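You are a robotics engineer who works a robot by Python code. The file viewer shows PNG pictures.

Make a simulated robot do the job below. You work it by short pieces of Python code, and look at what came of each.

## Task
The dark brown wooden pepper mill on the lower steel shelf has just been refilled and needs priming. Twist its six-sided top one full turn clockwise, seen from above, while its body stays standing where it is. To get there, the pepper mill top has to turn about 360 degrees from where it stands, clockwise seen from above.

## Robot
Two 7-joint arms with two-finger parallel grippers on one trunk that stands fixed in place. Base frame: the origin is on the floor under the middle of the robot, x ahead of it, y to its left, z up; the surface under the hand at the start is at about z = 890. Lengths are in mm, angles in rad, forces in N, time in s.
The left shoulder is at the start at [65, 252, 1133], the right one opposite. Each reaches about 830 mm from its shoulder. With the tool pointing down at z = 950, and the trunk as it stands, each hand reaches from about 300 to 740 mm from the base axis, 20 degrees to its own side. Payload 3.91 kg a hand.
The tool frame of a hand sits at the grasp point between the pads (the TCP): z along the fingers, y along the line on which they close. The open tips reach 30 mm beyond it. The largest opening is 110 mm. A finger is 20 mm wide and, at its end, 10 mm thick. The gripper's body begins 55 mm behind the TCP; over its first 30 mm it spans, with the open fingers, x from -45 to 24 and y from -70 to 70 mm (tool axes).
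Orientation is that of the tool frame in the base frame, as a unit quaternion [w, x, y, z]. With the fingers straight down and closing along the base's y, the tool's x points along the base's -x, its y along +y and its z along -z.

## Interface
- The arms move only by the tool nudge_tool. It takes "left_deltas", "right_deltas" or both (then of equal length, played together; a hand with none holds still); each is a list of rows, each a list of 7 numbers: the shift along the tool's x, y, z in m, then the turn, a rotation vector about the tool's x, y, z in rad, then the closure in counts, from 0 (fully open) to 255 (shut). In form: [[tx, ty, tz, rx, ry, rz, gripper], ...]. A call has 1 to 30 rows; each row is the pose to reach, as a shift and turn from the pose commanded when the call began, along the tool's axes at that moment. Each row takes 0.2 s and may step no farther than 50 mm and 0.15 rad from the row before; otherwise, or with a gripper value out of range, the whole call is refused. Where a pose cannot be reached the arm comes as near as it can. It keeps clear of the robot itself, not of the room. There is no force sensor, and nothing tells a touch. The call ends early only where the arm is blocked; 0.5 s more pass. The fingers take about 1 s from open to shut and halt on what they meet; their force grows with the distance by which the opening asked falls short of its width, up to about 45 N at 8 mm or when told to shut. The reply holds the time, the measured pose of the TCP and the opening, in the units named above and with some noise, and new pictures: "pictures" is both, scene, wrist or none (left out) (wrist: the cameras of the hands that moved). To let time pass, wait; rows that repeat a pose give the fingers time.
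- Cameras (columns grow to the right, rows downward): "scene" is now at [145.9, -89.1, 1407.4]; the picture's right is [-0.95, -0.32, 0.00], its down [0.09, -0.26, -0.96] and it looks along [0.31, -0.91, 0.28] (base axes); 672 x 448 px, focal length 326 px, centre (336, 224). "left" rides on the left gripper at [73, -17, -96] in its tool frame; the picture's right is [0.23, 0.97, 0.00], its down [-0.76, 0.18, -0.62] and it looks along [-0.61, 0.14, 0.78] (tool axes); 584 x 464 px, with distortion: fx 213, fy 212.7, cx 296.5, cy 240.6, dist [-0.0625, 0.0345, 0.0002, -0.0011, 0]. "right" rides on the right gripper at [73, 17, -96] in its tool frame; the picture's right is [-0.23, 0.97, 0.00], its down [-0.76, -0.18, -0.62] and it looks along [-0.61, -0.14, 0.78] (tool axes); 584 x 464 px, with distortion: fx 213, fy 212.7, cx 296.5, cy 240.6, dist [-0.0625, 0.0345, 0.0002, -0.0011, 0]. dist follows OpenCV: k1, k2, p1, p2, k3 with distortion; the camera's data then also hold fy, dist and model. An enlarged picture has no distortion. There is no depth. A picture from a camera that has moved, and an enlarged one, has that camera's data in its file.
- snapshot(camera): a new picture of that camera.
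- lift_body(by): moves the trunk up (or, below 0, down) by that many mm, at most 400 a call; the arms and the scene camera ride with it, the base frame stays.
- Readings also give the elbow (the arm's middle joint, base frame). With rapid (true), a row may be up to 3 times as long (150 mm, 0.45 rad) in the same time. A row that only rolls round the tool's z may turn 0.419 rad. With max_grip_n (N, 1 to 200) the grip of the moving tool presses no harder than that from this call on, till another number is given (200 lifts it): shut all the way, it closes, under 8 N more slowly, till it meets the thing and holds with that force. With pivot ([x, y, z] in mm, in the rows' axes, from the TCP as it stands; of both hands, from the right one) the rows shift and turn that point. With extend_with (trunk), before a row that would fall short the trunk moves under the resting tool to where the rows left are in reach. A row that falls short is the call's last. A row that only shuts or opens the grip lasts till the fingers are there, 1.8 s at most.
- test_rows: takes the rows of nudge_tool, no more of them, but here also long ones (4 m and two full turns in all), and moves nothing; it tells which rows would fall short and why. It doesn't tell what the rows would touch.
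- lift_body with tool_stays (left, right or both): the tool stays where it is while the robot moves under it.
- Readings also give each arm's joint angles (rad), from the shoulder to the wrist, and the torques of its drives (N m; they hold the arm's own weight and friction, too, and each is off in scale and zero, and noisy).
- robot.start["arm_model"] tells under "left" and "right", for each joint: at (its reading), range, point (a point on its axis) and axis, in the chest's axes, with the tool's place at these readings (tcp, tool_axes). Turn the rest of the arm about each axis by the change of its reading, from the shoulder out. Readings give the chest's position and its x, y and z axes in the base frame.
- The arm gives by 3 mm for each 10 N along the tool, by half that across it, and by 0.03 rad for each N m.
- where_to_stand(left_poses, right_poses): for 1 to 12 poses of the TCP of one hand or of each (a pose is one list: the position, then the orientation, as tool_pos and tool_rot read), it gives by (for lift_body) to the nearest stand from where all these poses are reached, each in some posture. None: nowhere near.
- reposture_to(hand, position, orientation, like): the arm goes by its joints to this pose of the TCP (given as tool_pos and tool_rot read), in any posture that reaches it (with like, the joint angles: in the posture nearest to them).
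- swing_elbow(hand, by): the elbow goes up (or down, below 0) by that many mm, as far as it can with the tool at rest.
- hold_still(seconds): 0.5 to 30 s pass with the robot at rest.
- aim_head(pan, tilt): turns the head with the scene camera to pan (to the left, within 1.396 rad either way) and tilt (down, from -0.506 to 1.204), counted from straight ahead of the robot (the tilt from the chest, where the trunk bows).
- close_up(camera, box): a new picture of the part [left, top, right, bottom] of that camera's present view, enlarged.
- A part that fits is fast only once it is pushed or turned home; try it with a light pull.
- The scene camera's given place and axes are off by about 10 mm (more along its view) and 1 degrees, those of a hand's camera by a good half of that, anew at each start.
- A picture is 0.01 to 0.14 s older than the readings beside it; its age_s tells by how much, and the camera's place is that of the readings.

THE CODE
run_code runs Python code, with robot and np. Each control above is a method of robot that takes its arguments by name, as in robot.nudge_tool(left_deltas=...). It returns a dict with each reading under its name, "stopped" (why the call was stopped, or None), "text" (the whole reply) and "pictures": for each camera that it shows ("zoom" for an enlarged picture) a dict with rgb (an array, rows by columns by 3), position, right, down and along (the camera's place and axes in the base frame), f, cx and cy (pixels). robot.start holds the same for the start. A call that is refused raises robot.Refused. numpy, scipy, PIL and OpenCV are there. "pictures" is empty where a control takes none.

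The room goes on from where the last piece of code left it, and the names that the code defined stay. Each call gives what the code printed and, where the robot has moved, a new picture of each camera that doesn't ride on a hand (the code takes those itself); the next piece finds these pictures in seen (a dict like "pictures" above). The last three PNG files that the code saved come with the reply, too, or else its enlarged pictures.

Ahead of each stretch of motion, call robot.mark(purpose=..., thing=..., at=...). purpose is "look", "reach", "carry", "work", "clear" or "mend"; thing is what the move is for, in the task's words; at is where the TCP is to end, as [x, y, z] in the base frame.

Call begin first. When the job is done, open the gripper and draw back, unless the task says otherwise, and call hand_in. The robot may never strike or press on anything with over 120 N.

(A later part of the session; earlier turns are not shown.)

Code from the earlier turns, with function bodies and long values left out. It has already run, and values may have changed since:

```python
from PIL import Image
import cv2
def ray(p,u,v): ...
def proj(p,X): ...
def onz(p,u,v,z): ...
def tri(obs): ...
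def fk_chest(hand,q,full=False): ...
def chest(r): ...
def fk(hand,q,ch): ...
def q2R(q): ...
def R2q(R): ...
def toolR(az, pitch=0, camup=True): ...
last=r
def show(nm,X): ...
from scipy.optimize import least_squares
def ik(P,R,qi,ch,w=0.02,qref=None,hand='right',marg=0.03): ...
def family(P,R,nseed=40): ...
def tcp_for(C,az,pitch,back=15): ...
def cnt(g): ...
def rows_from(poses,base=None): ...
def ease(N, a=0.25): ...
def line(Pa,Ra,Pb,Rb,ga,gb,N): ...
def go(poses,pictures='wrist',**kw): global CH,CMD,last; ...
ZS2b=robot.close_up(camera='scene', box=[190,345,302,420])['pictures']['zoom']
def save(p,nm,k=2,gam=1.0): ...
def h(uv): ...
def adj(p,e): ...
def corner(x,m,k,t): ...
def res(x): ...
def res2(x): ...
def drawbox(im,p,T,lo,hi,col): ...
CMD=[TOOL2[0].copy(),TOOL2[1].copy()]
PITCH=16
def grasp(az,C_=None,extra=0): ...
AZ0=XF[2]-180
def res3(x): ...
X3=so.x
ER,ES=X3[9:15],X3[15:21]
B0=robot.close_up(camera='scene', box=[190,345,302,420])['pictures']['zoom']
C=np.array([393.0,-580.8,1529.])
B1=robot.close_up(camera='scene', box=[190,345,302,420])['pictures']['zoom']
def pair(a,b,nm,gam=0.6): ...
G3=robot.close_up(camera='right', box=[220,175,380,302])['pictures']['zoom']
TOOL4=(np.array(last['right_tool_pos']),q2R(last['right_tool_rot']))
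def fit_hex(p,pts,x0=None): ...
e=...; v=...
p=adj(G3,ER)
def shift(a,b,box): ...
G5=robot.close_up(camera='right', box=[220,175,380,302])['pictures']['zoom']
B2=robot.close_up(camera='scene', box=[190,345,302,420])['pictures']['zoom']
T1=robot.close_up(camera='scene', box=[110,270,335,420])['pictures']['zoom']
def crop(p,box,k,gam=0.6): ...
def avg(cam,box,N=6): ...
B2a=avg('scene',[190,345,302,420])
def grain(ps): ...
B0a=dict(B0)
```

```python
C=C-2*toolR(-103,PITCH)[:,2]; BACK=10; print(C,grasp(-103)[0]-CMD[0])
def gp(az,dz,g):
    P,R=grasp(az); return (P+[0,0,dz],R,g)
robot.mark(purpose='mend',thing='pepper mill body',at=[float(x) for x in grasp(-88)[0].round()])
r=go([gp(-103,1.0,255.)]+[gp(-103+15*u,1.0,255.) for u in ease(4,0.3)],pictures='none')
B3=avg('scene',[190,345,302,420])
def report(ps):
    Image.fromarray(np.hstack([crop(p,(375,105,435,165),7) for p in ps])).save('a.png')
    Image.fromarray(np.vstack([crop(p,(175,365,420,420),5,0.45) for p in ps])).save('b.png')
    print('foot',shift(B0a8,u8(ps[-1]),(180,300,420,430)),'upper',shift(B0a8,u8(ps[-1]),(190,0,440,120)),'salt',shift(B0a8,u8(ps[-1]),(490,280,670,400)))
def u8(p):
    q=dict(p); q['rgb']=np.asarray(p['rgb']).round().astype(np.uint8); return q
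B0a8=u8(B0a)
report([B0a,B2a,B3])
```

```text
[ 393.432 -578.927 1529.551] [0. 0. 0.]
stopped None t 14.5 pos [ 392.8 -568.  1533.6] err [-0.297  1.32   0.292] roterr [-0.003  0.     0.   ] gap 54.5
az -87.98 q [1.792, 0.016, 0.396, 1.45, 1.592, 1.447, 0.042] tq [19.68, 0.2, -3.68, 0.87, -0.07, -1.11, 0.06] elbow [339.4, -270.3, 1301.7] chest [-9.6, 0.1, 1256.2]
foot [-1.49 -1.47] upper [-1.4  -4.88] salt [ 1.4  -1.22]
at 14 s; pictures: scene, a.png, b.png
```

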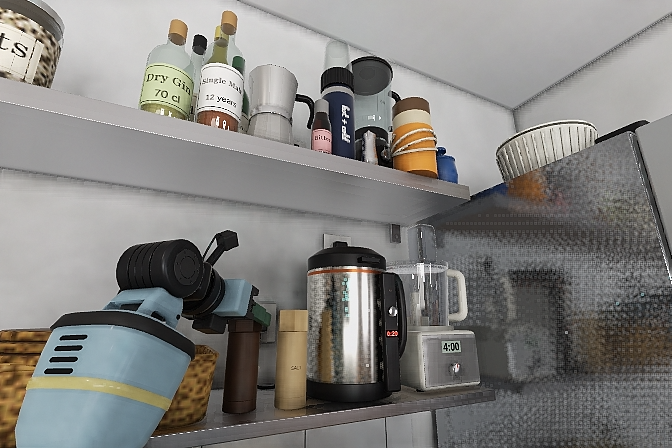

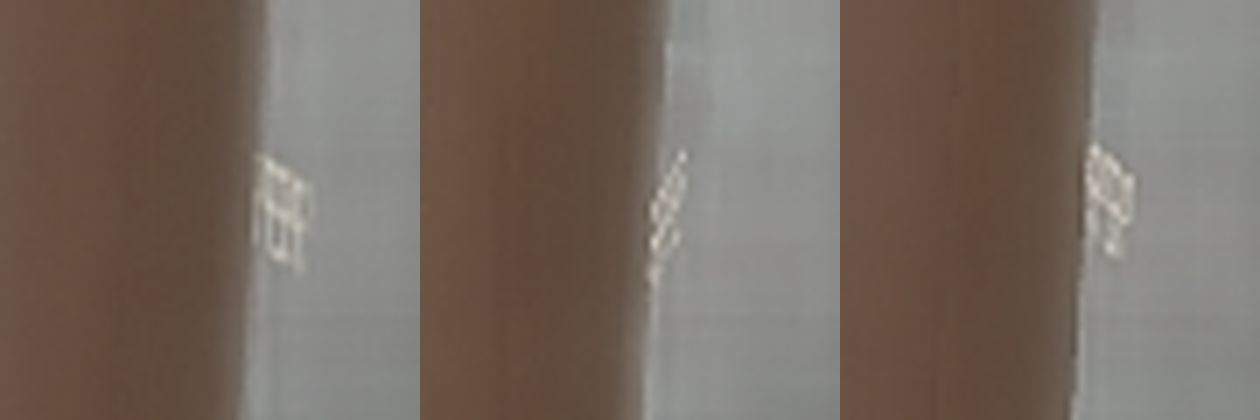

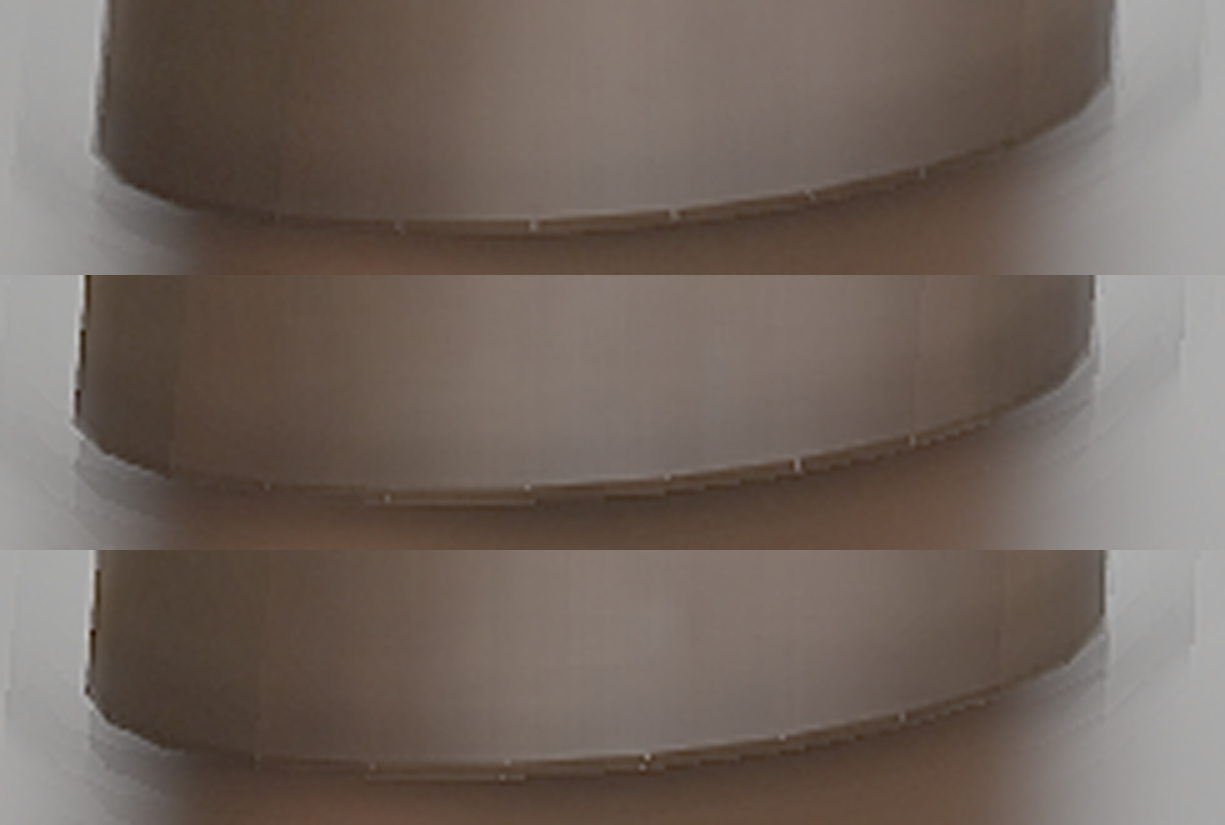

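```python
robot.mark(purpose='work',thing='pepper mill top',at=[float(x) for x in grasp(-103)[0].round()])
DZ=-2.2
r=go([gp(-88,DZ,255.)]*2+[gp(-88-15*u,DZ,255.) for u in ease(4,0.3)],pictures='none')
B4=avg('scene',[190,345,302,420])
report([B0a,B3,B4])
G6=robot.close_up(camera='right', box=[220,175,380,302])['pictures']['zoom']; pair(G5,G6,'c.png')
```

```text
stopped None t 16.1 pos [ 396.1 -568.6 1532.2] err [0.505 0.961 2.092] roterr [-0.011 -0.002  0.006] gap 54.5
az -102.59 q [1.81, 0.079, 0.333, 1.237, 1.395, 1.546, 0.305] tq [17.37, 0.07, -1.3, 1.26, 0.01, 0.6, 0.01] elbow [337.9, -286.6, 1309.5] chest [-10.0, 0.5, 1256.3]
foot [-0.93  0.31] upper [-0.69 -4.66] salt [ 0.44 -0.57]
at 16 s; pictures: scene, a.png, b.png, c.png
```

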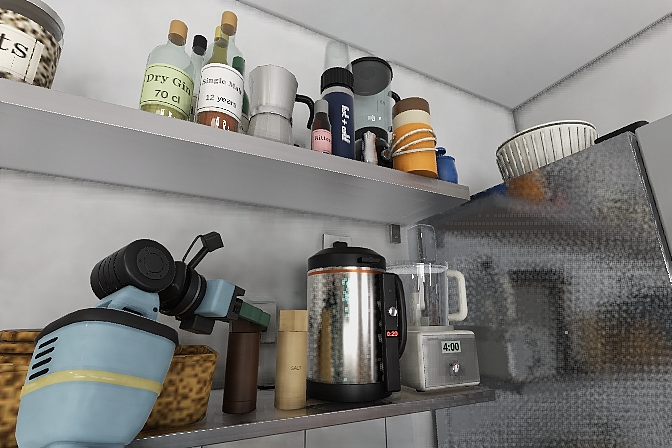

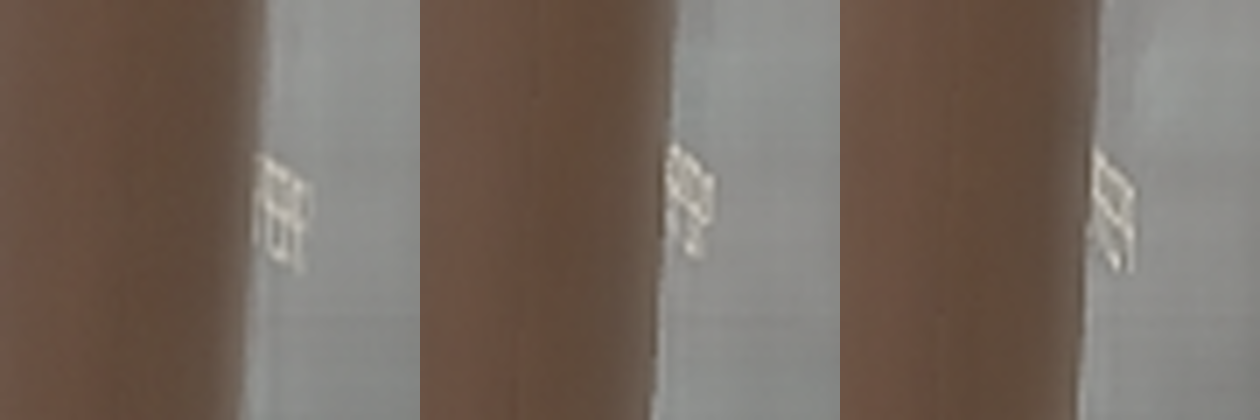

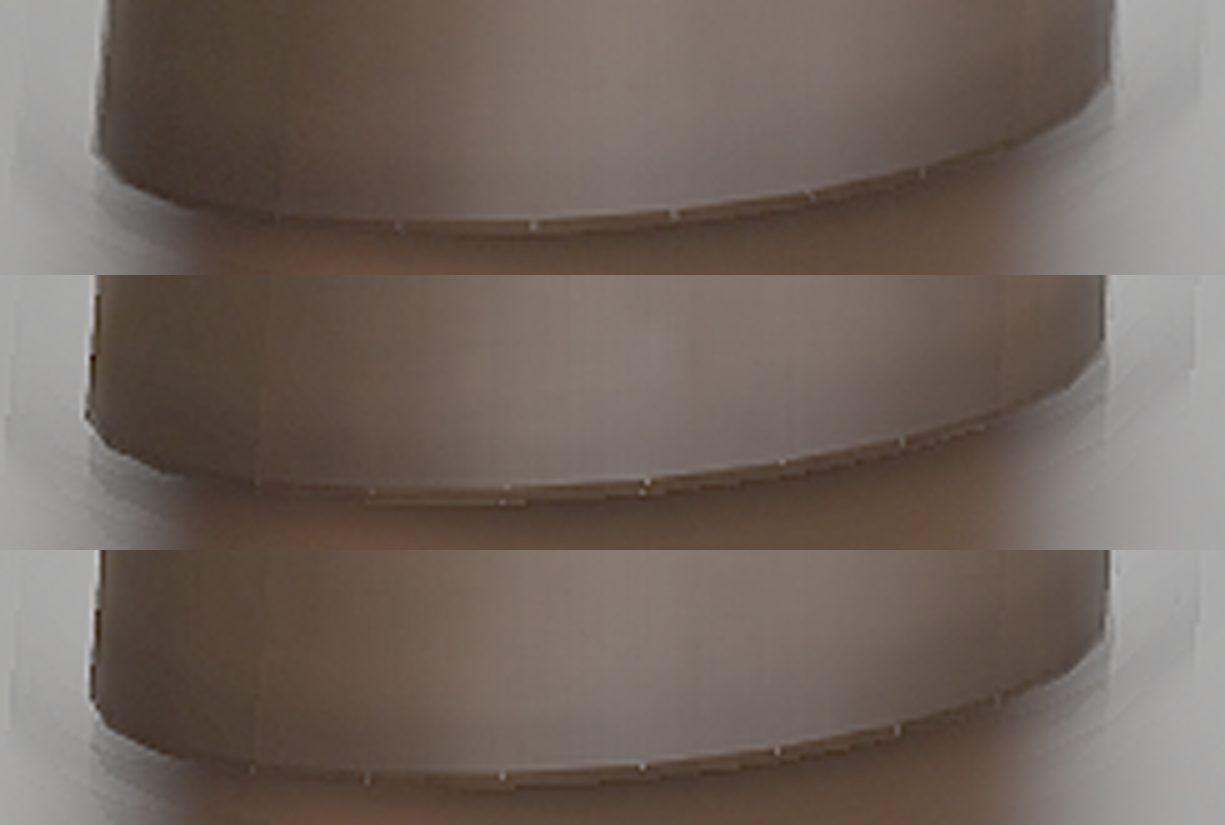

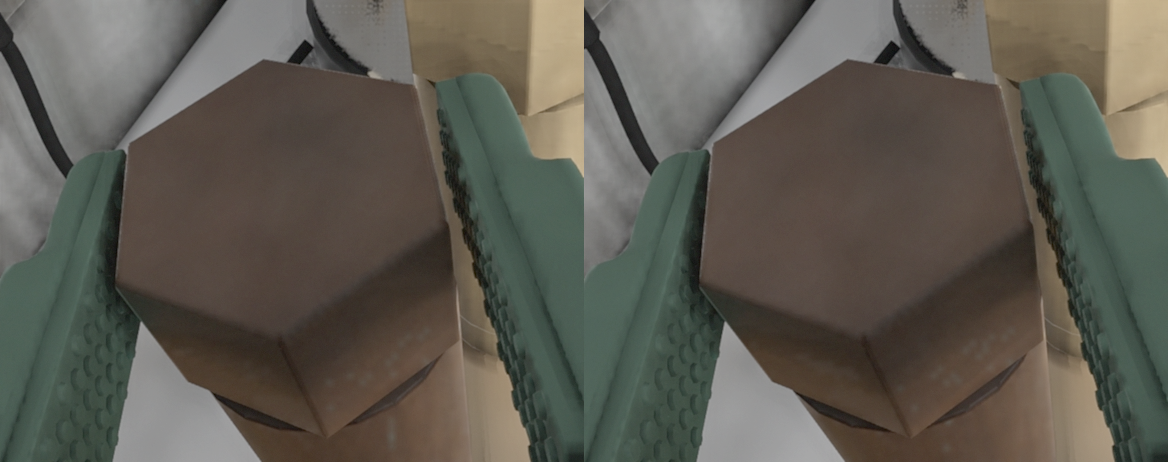

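```python
def az_meas():
    R=q2R(last['right_tool_rot']); return np.degrees(np.arctan2(-R[0,1],R[1,1]))+180-360 if False else np.degrees(np.arctan2(R[1,2],R[0,2]))
GO=cnt(65)
def back_rows(a0=-103,a1=-43):
    return [gp(a0,0,255.),gp(a0,0,GO)]+[gp(a0+(a1-a0)*u,0,GO) for u in ease(10,0.25)]
print(robot.test_rows(right_deltas=rows_from(back_rows()))['text'])
robot.mark(purpose='reach',thing='pepper mill top',at=[float(x) for x in grasp(-43)[0].round()])
r=go(back_rows(),pictures='none')
G7=robot.close_up(camera='right', box=[200,150,460,356])['pictures']['zoom']; save(G7,'a.png',2,0.6)
G8=robot.close_up(camera='right', box=[220,175,380,302])['pictures']['zoom']; pair(G5,G8,'b.png')
```

```text
every row is in reach
stopped None t 19.0 pos [ 386.9 -572.6 1532.1] err [ 0.498 -0.229 -0.208] roterr [-0.006  0.     0.003] gap 65.3
az -42.91 q [1.969, -0.056, 0.682, 1.761, 2.203, 1.585, -0.763] tq [15.93, -0.28, -5.23, -1.65, 0.66, -0.97, 0.0] elbow [326.1, -255.4, 1354.2] chest [-9.7, 0.2, 1256.3]
at 19 s; pictures: scene, a.png, b.png
```

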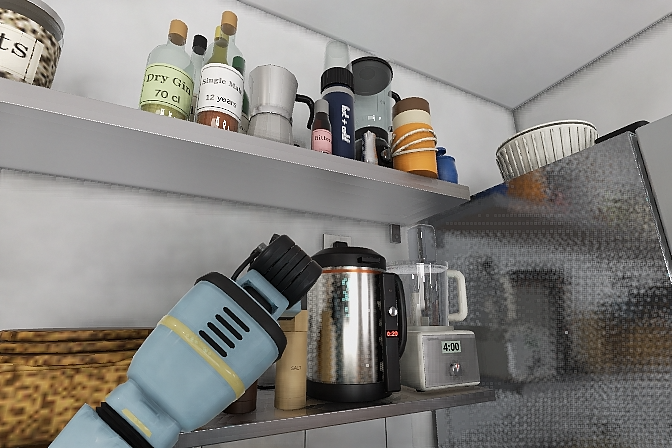

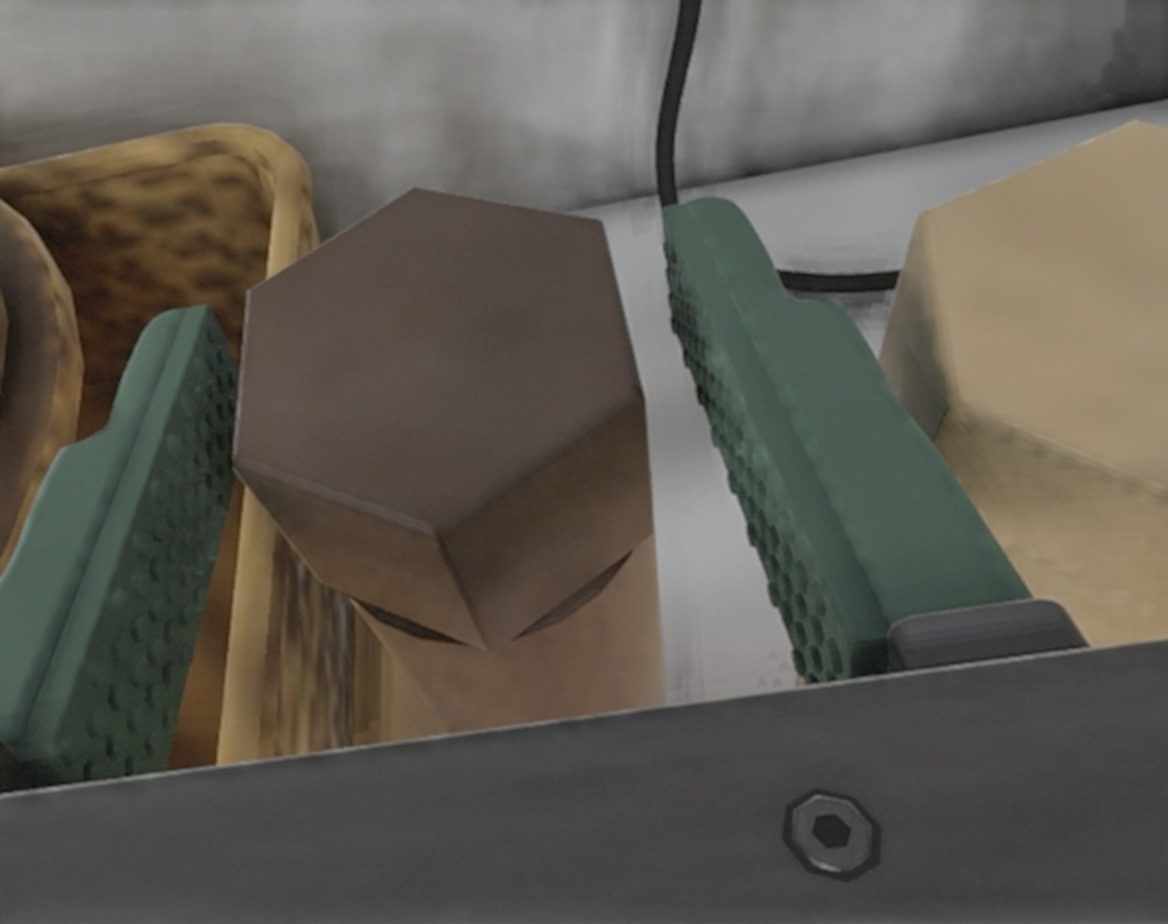

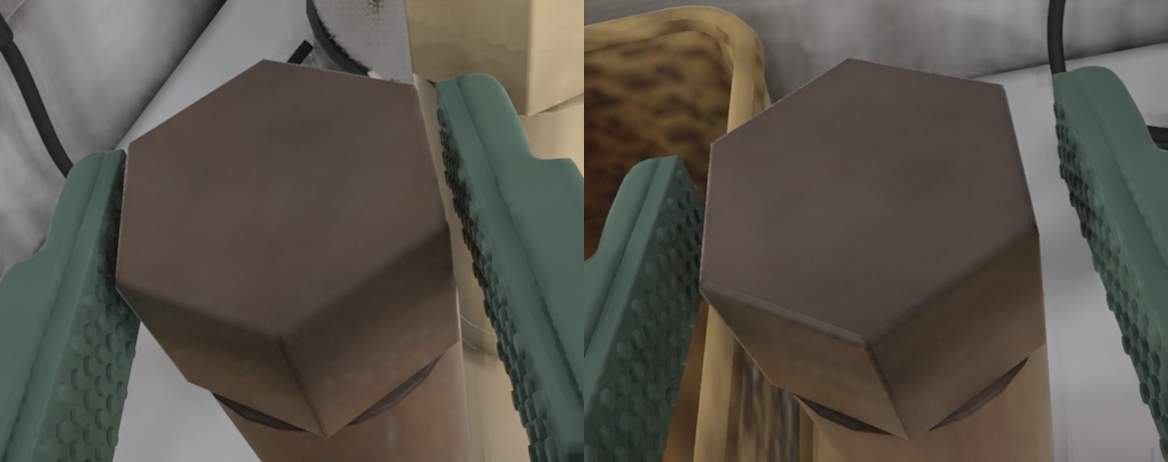

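```python
DZ=-2.6
def stroke_rows(a0=-43,a1=-103,N=11):
    return [gp(a0,0,255.)]*2+[gp(a0,DZ,255.)]+[gp(a0+(a1-a0)*u,DZ,255.) for u in ease(N,0.25)]
robot.mark(purpose='work',thing='pepper mill top',at=[float(x) for x in grasp(-103)[0].round()])
r=go(stroke_rows(),pictures='none',max_grip_n=20)
B5=avg('scene',[190,345,302,420])
report([B0a,B4,B5])
G6=robot.close_up(camera='right', box=[220,175,380,302])['pictures']['zoom']; pair(G5,G6,'c.png')
```

```text
stopped None t 22.7 pos [ 394.5 -568.9 1531.6] err [-1.095  0.661  1.892] roterr [-0.007  0.003 -0.   ] gap 54.6
az -103.05 q [1.815, 0.059, 0.367, 1.237, 1.363, 1.527, 0.305] tq [18.91, 0.01, -2.26, 1.95, 0.06, -0.03, 0.25] elbow [339.0, -283.1, 1309.2] chest [-10.0, 0.4, 1256.4]
foot [-3.82  1.28] upper [-3.04 -5.71] salt [-0.63 -0.08]
at 23 s; pictures: scene, a.png, b.png, c.png
```

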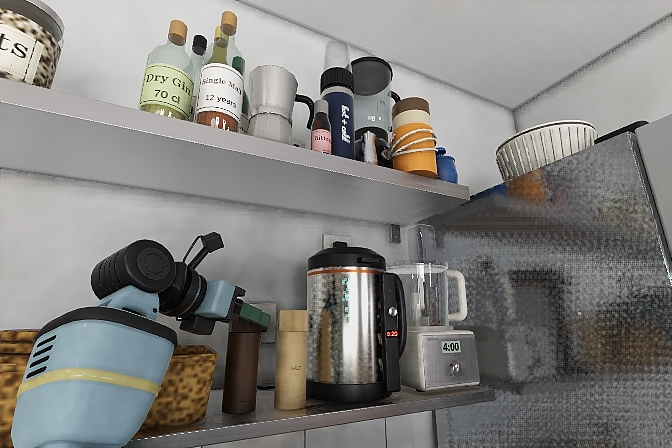

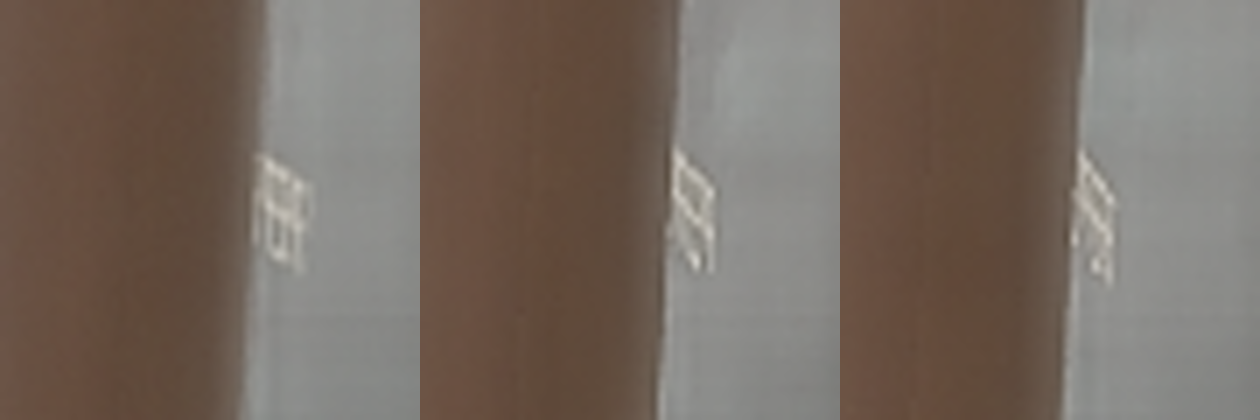

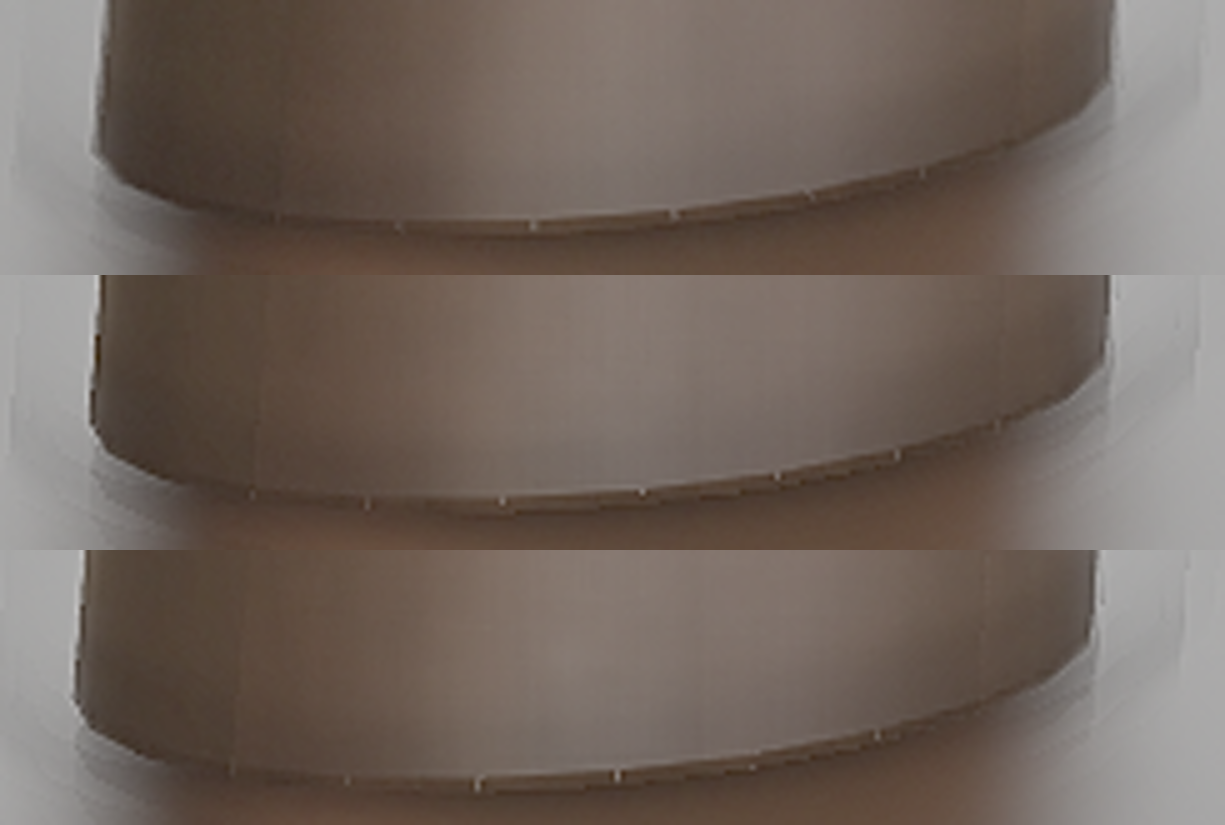

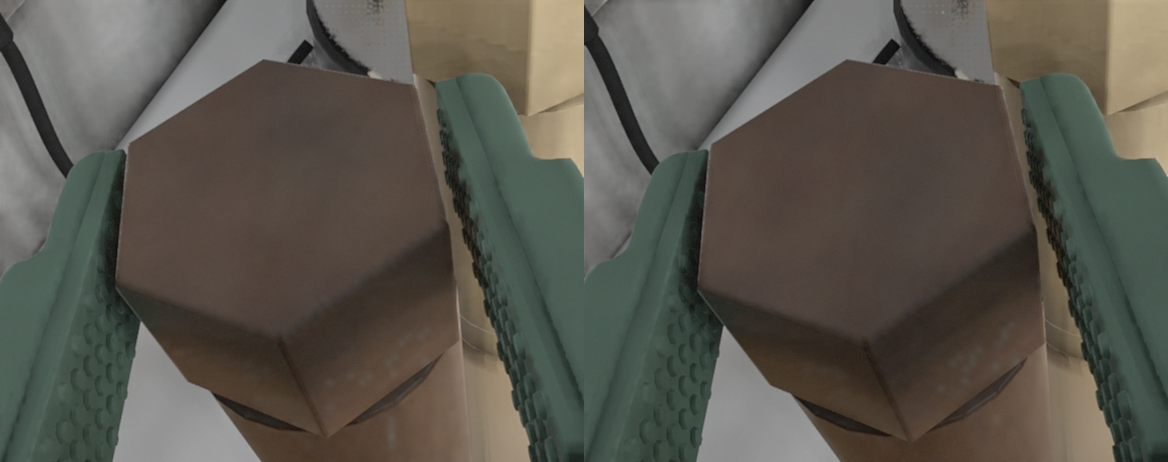

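```python
TOPS=[('0',G3),('25',G5),('25b',G8),('85',G6)]; FEET=[B0a,B5]
def toptex(ps,nm):
    out=[]
    for l,p in ps:
        g=np.asarray(p['rgb'],np.float32).mean(2)[50:350,105:460]
        d=cv2.GaussianBlur(g,(0,0),3)/cv2.GaussianBlur(g,(0,0),18)-1
        im=np.clip(128+d*2500,0,255).astype(np.uint8); cv2.putText(im,l,(5,25),0,0.8,0,4);cv2.putText(im,l,(5,25),0,0.8,255,1); out.append(im)
    while len(out)%3: out.append(np.zeros_like(out[0]))
    Image.fromarray(np.vstack([np.hstack(out[i:i+3]) for i in range(0,len(out),3)])).save(nm)
def cycle(lbl,a1=-103,N=11):
    robot.mark(purpose='reach',thing='pepper mill top',at=[float(x) for x in grasp(-43)[0].round()])
    r=go(back_rows(),pictures='none')
    assert r['stopped'] is None
    TOPS.append((TOPS[-1][0]+'b',robot.close_up(camera='right', box=[220,175,380,302])['pictures']['zoom']))
    robot.mark(purpose='work',thing='pepper mill top',at=[float(x) for x in grasp(a1)[0].round()])
    r=go(stroke_rows(-43,a1,N),pictures='none',max_grip_n=20)
    assert r['stopped'] is None
    TOPS.append((lbl,robot.close_up(camera='right', box=[220,175,380,302])['pictures']['zoom']))
    FEET.append(avg('scene',[190,345,302,420]))
cycle('145')
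report([B0a]+FEET[-2:]); toptex(TOPS,'c.png')
```

```text
stopped None t 25.5 pos [ 387.5 -573.2 1531.8] err [ 1.098 -0.829 -0.508] roterr [-0.007 -0.002 -0.004] gap 64.6
az -43.27 q [1.986, -0.075, 0.707, 1.759, 2.182, 1.557, -0.775] tq [16.78, -0.98, -5.59, -1.83, 0.58, -0.81, 0.08] elbow [328.3, -246.0, 1361.5] chest [-9.6, 0.1, 1256.3]
stopped None t 29.4 pos [ 395.4 -569.2 1531.3] err [-0.195  0.361  1.592] roterr [-0.005 -0.001  0.004] gap 55.0
az -102.74 q [1.824, 0.045, 0.391, 1.237, 1.342, 1.511, 0.309] tq [18.66, 0.1, -2.34, 1.6, -0.08, -0.27, 0.2] elbow [338.3, -277.7, 1310.4] chest [-9.8, 0.3, 1256.3]
foot [-3.18  0.79] upper [-2.84 -4.34] salt [ 0.11 -0.69]
at 29 s; pictures: scene, a.png, b.png, c.png
```

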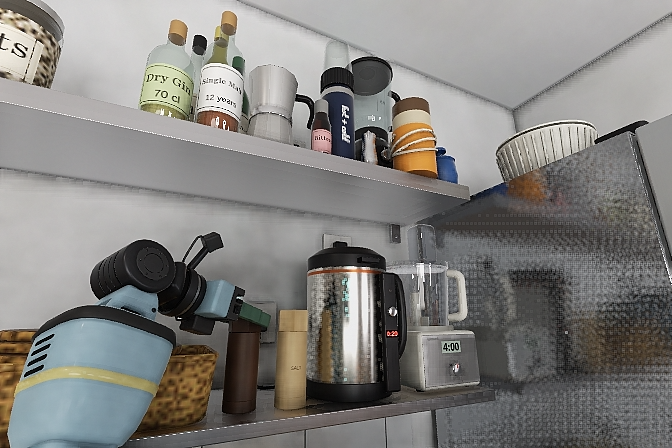

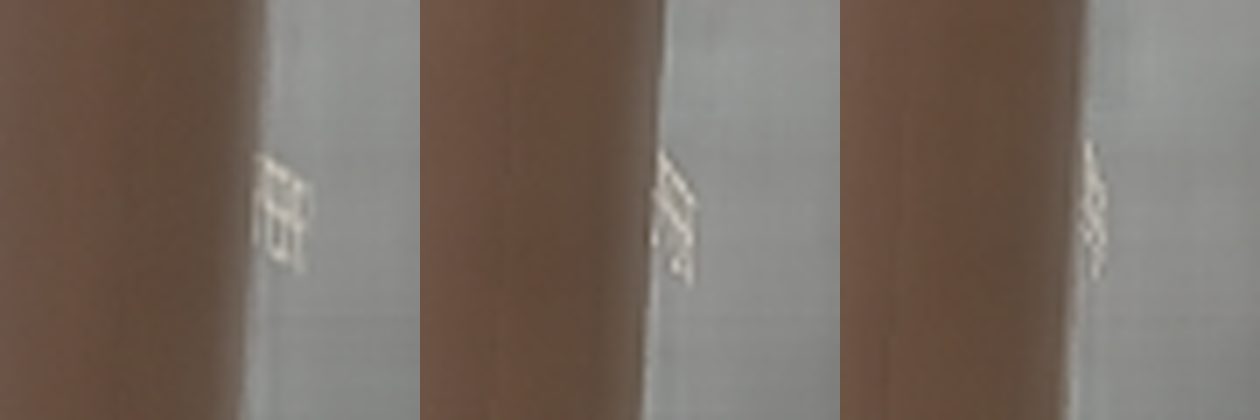

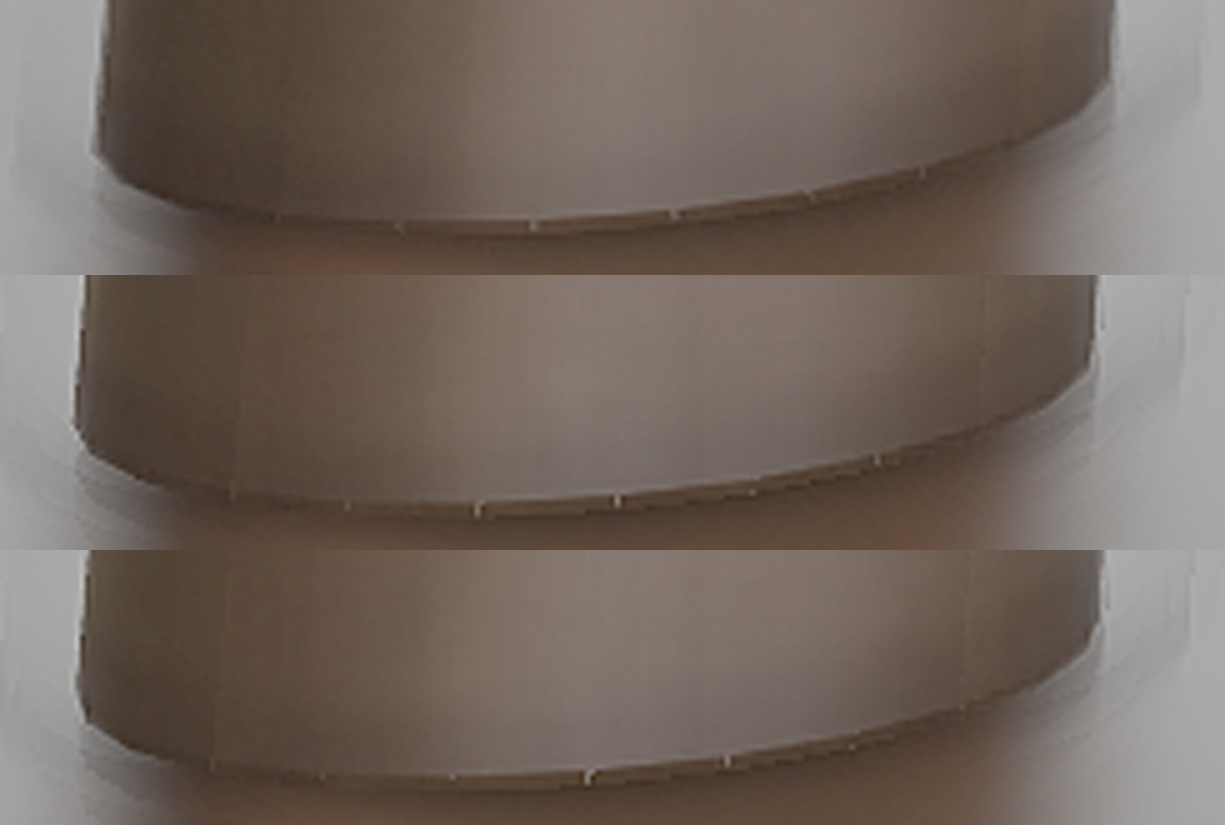

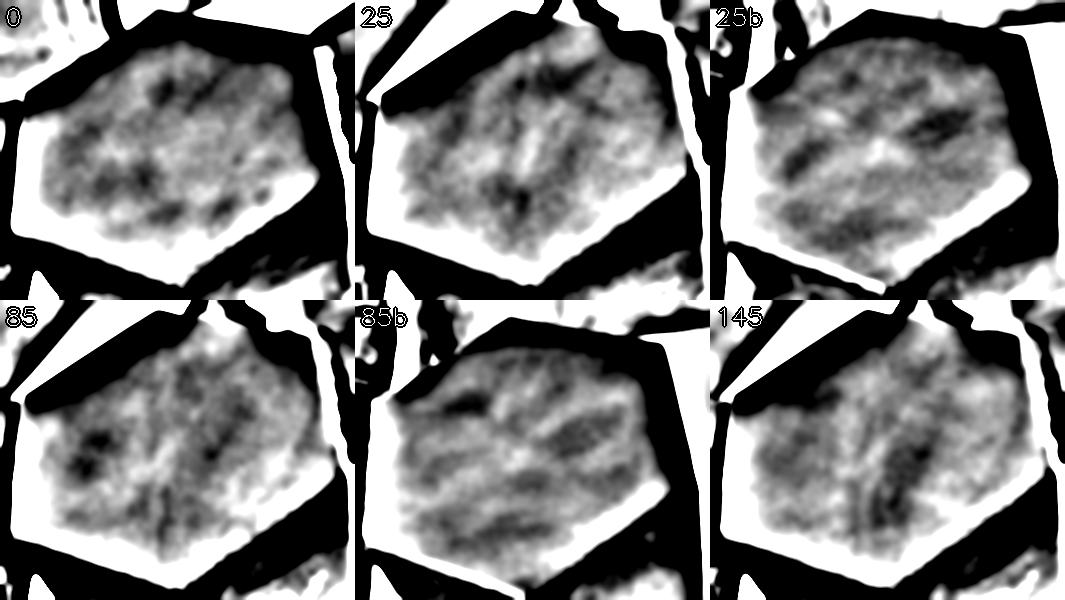

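```python
def stroke_rows(a0=-43,a1=-103,N=11):
    return [gp(a0,0,255.)]*2+[gp(a0,-2.2,255.),gp(a0,-3.6,255.)]+[gp(a0+(a1-a0)*u,-3.6-0.6*u,255.) for u in ease(N,0.25)]
def cycle(lbl,a1=-103,N=11):
    robot.mark(purpose='reach',thing='pepper mill top',at=[float(x) for x in grasp(-43)[0].round()])
    r=go(back_rows(),pictures='none')
    assert r['stopped'] is None
    TOPS.append((TOPS[-1][0]+'b',robot.close_up(camera='right', box=[220,175,380,302])['pictures']['zoom']))
    robot.mark(purpose='work',thing='pepper mill top',at=[float(x) for x in grasp(a1)[0].round()])
    r=go(stroke_rows(-43,a1,N),pictures='none',max_grip_n=30)
    assert r['stopped'] is None
    TOPS.append((lbl,robot.close_up(camera='right', box=[220,175,380,302])['pictures']['zoom']))
    FEET.append(avg('scene',[190,345,302,420]))
cycle('205')
report([B0a]+FEET[-2:]); pair(TOPS[-2][1],TOPS[-1][1],'c.png')
```

```text
stopped None t 32.3 pos [ 387.2 -572.7 1531.1] err [ 0.798 -0.329 -1.208] roterr [-0.004 -0.003  0.002] gap 64.9
az -42.88 q [2.0, -0.093, 0.731, 1.763, 2.166, 1.538, -0.791] tq [17.02, -0.78, -5.58, -2.44, 0.5, -0.9, 0.08] elbow [325.9, -240.0, 1368.0] chest [-9.9, -0.0, 1256.5]
stopped None t 36.0 pos [ 396.2 -568.1 1531.4] err [0.605 1.461 3.292] roterr [-0.009  0.002 -0.001] gap 54.4
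az -103.03 q [1.826, 0.033, 0.412, 1.237, 1.318, 1.494, 0.314] tq [17.81, -0.34, -2.06, 1.44, 0.38, 0.25, 0.35] elbow [337.2, -274.4, 1314.6] chest [-10.3, 0.5, 1256.4]
foot [-2.98  2.1 ] upper [-2.79 -3.34] salt [-1.1   0.51]
at 36 s; pictures: scene, a.png, b.png, c.png
```

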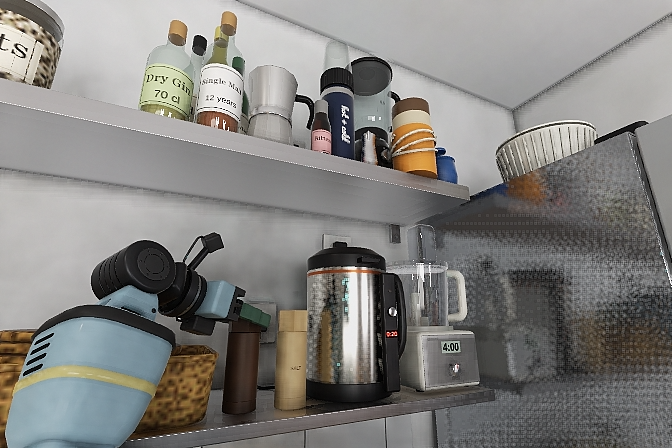

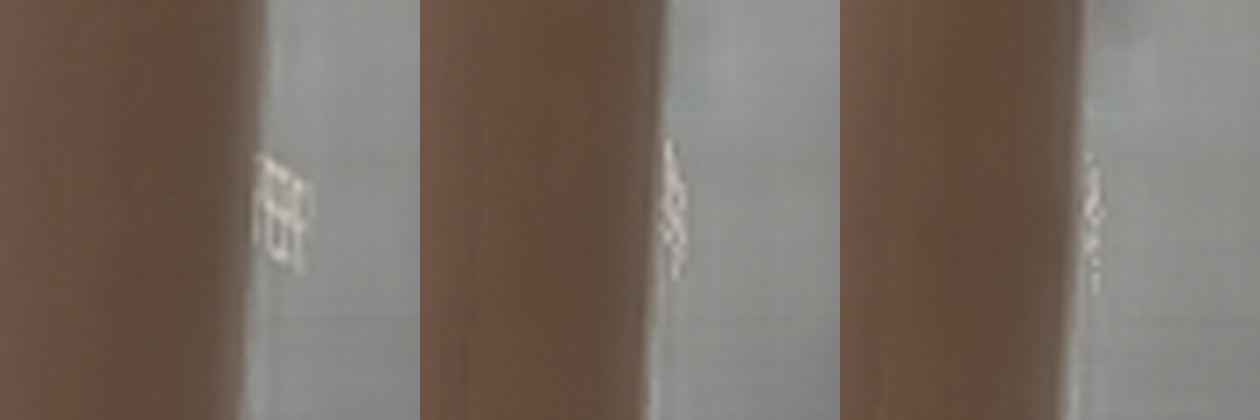

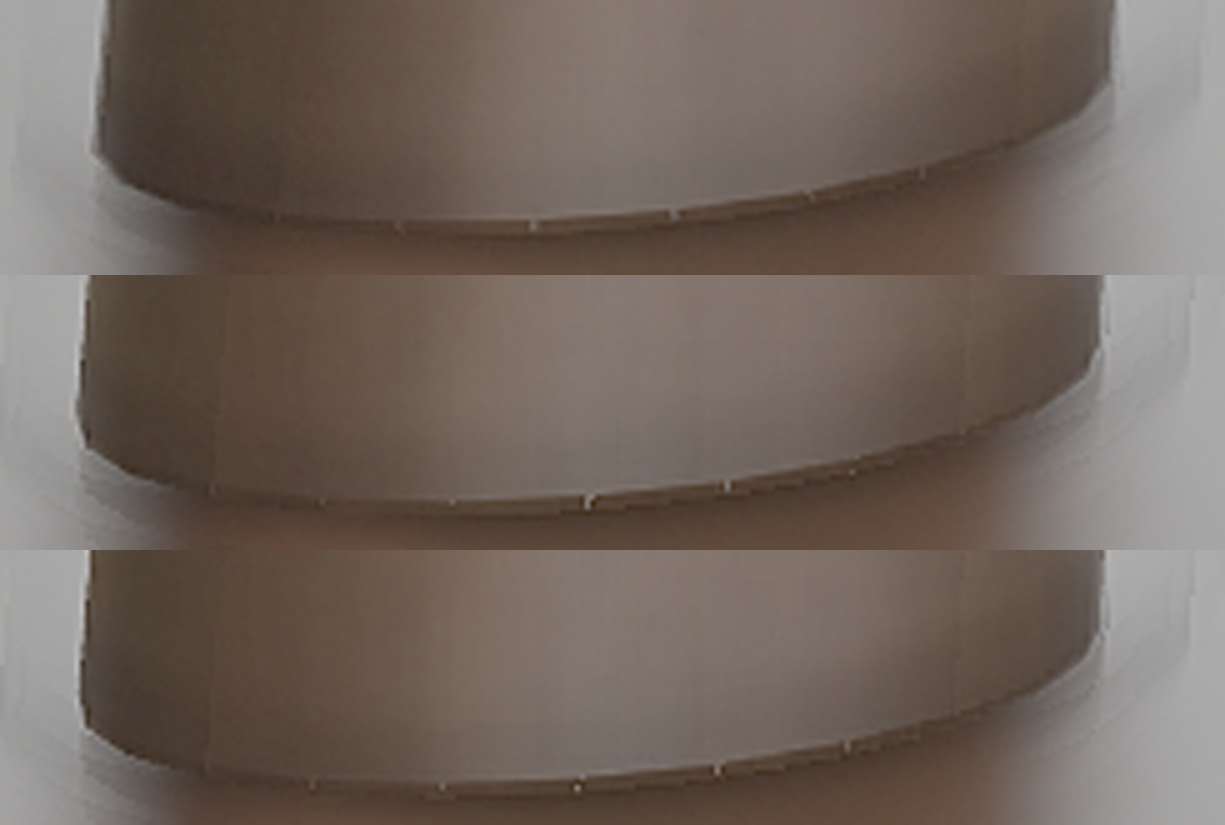

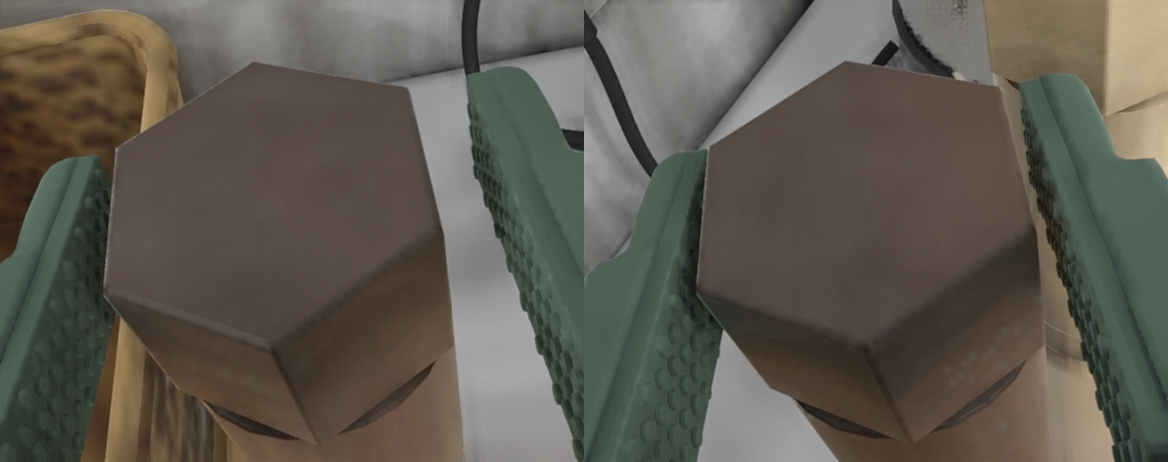

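```python
cycle('265')
report([B0a]+FEET[-2:]); pair(TOPS[-2][1],TOPS[-1][1],'c.png')
```

```text
stopped None t 38.8 pos [ 388.1 -572.5 1531.4] err [ 1.698 -0.129 -0.908] roterr [-0.005 -0.     0.001] gap 65.2
az -42.98 q [2.023, -0.112, 0.754, 1.758, 2.14, 1.517, -0.805] tq [16.85, -0.45, -5.45, -2.11, 0.56, -0.78, 0.0] elbow [321.3, -233.1, 1367.9] chest [-9.5, 0.0, 1256.3]
stopped None t 42.7 pos [ 396.2 -568.  1532. ] err [0.605 1.561 3.892] roterr [-0.007  0.002  0.007] gap 54.3
az -102.58 q [1.838, 0.017, 0.435, 1.239, 1.3, 1.475, 0.311] tq [16.04, 0.36, -0.93, 1.53, 0.32, 1.36, 0.28] elbow [338.4, -271.8, 1315.8] chest [-9.6, 1.3, 1256.4]
foot [-1.33  0.49] upper [-1.23 -6.13] salt [ 1.66 -0.88]
at 43 s; pictures: scene, a.png, b.png, c.png
```

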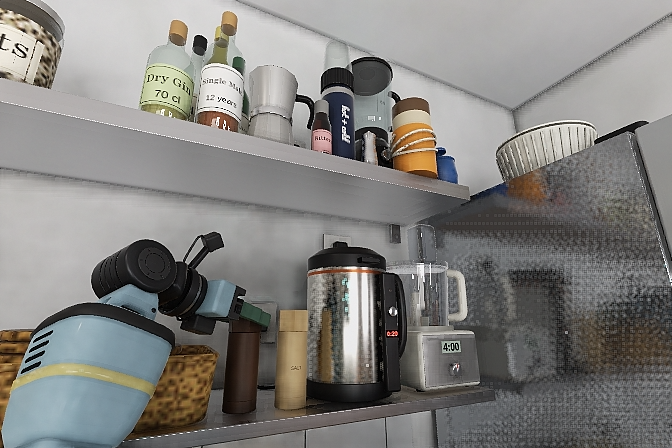

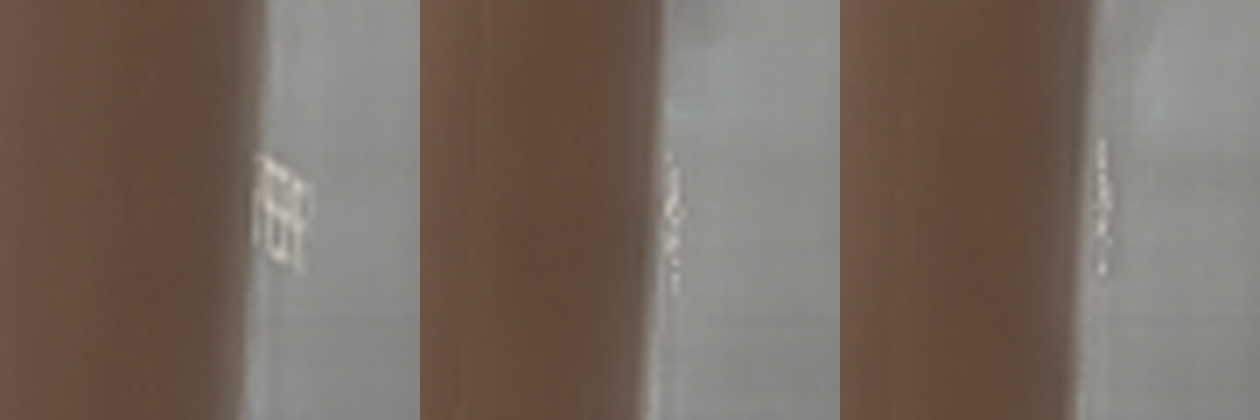

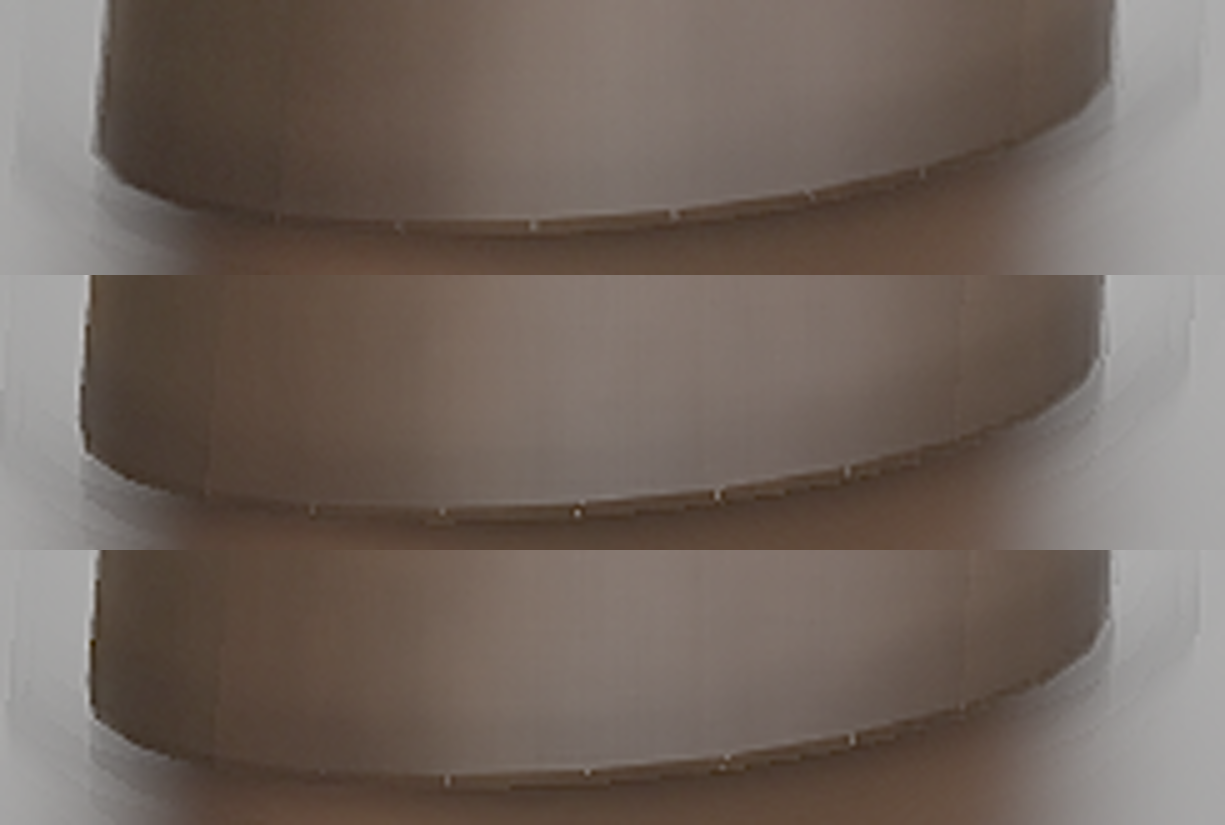

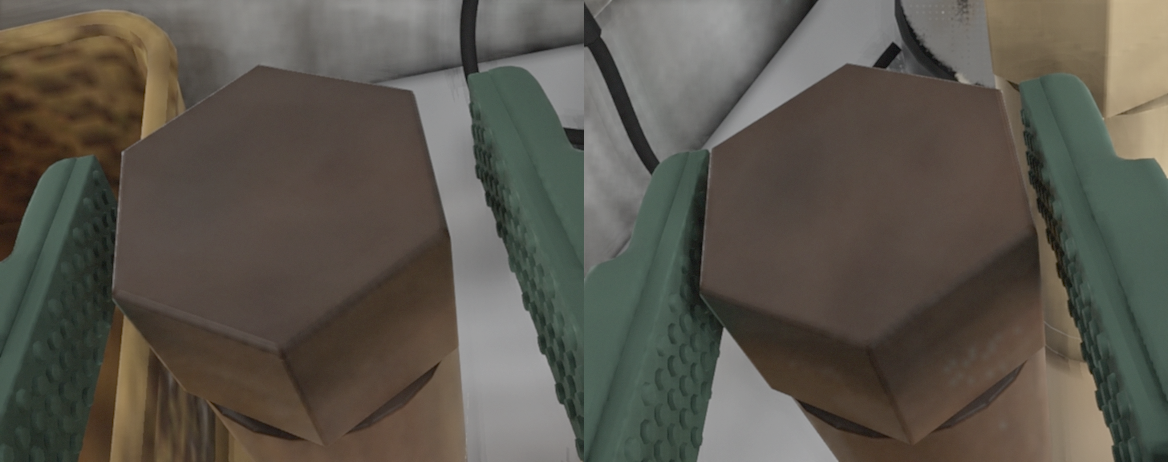

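```python
cycle('325')
report([B0a]+FEET[-2:]); pair(TOPS[-2][1],TOPS[-1][1],'c.png')
```

```text
stopped None t 45.6 pos [ 386.6 -574.9 1532. ] err [ 0.198 -2.529 -0.308] roterr [-0.007 -0.004  0.006] gap 65.1
az -42.71 q [2.039, -0.127, 0.782, 1.759, 2.128, 1.491, -0.826] tq [16.54, -0.57, -5.78, -2.91, 0.61, -0.8, 0.07] elbow [318.2, -228.2, 1374.2] chest [-9.5, 0.8, 1256.9]
stopped None t 49.7 pos [ 394.9 -569.5 1533.6] err [-0.695  0.061  5.492] roterr [-0.013  0.002  0.004] gap 54.4
az -102.74 q [1.84, 0.005, 0.456, 1.237, 1.276, 1.459, 0.323] tq [15.48, 0.12, -0.72, 1.19, 0.35, 1.21, 0.22] elbow [337.6, -268.6, 1316.3] chest [-10.8, 1.9, 1256.6]
foot [-5.07  3.43] upper [-5.38 -0.14] salt [-1.63  1.32]
at 50 s; pictures: scene, a.png, b.png, c.png
```

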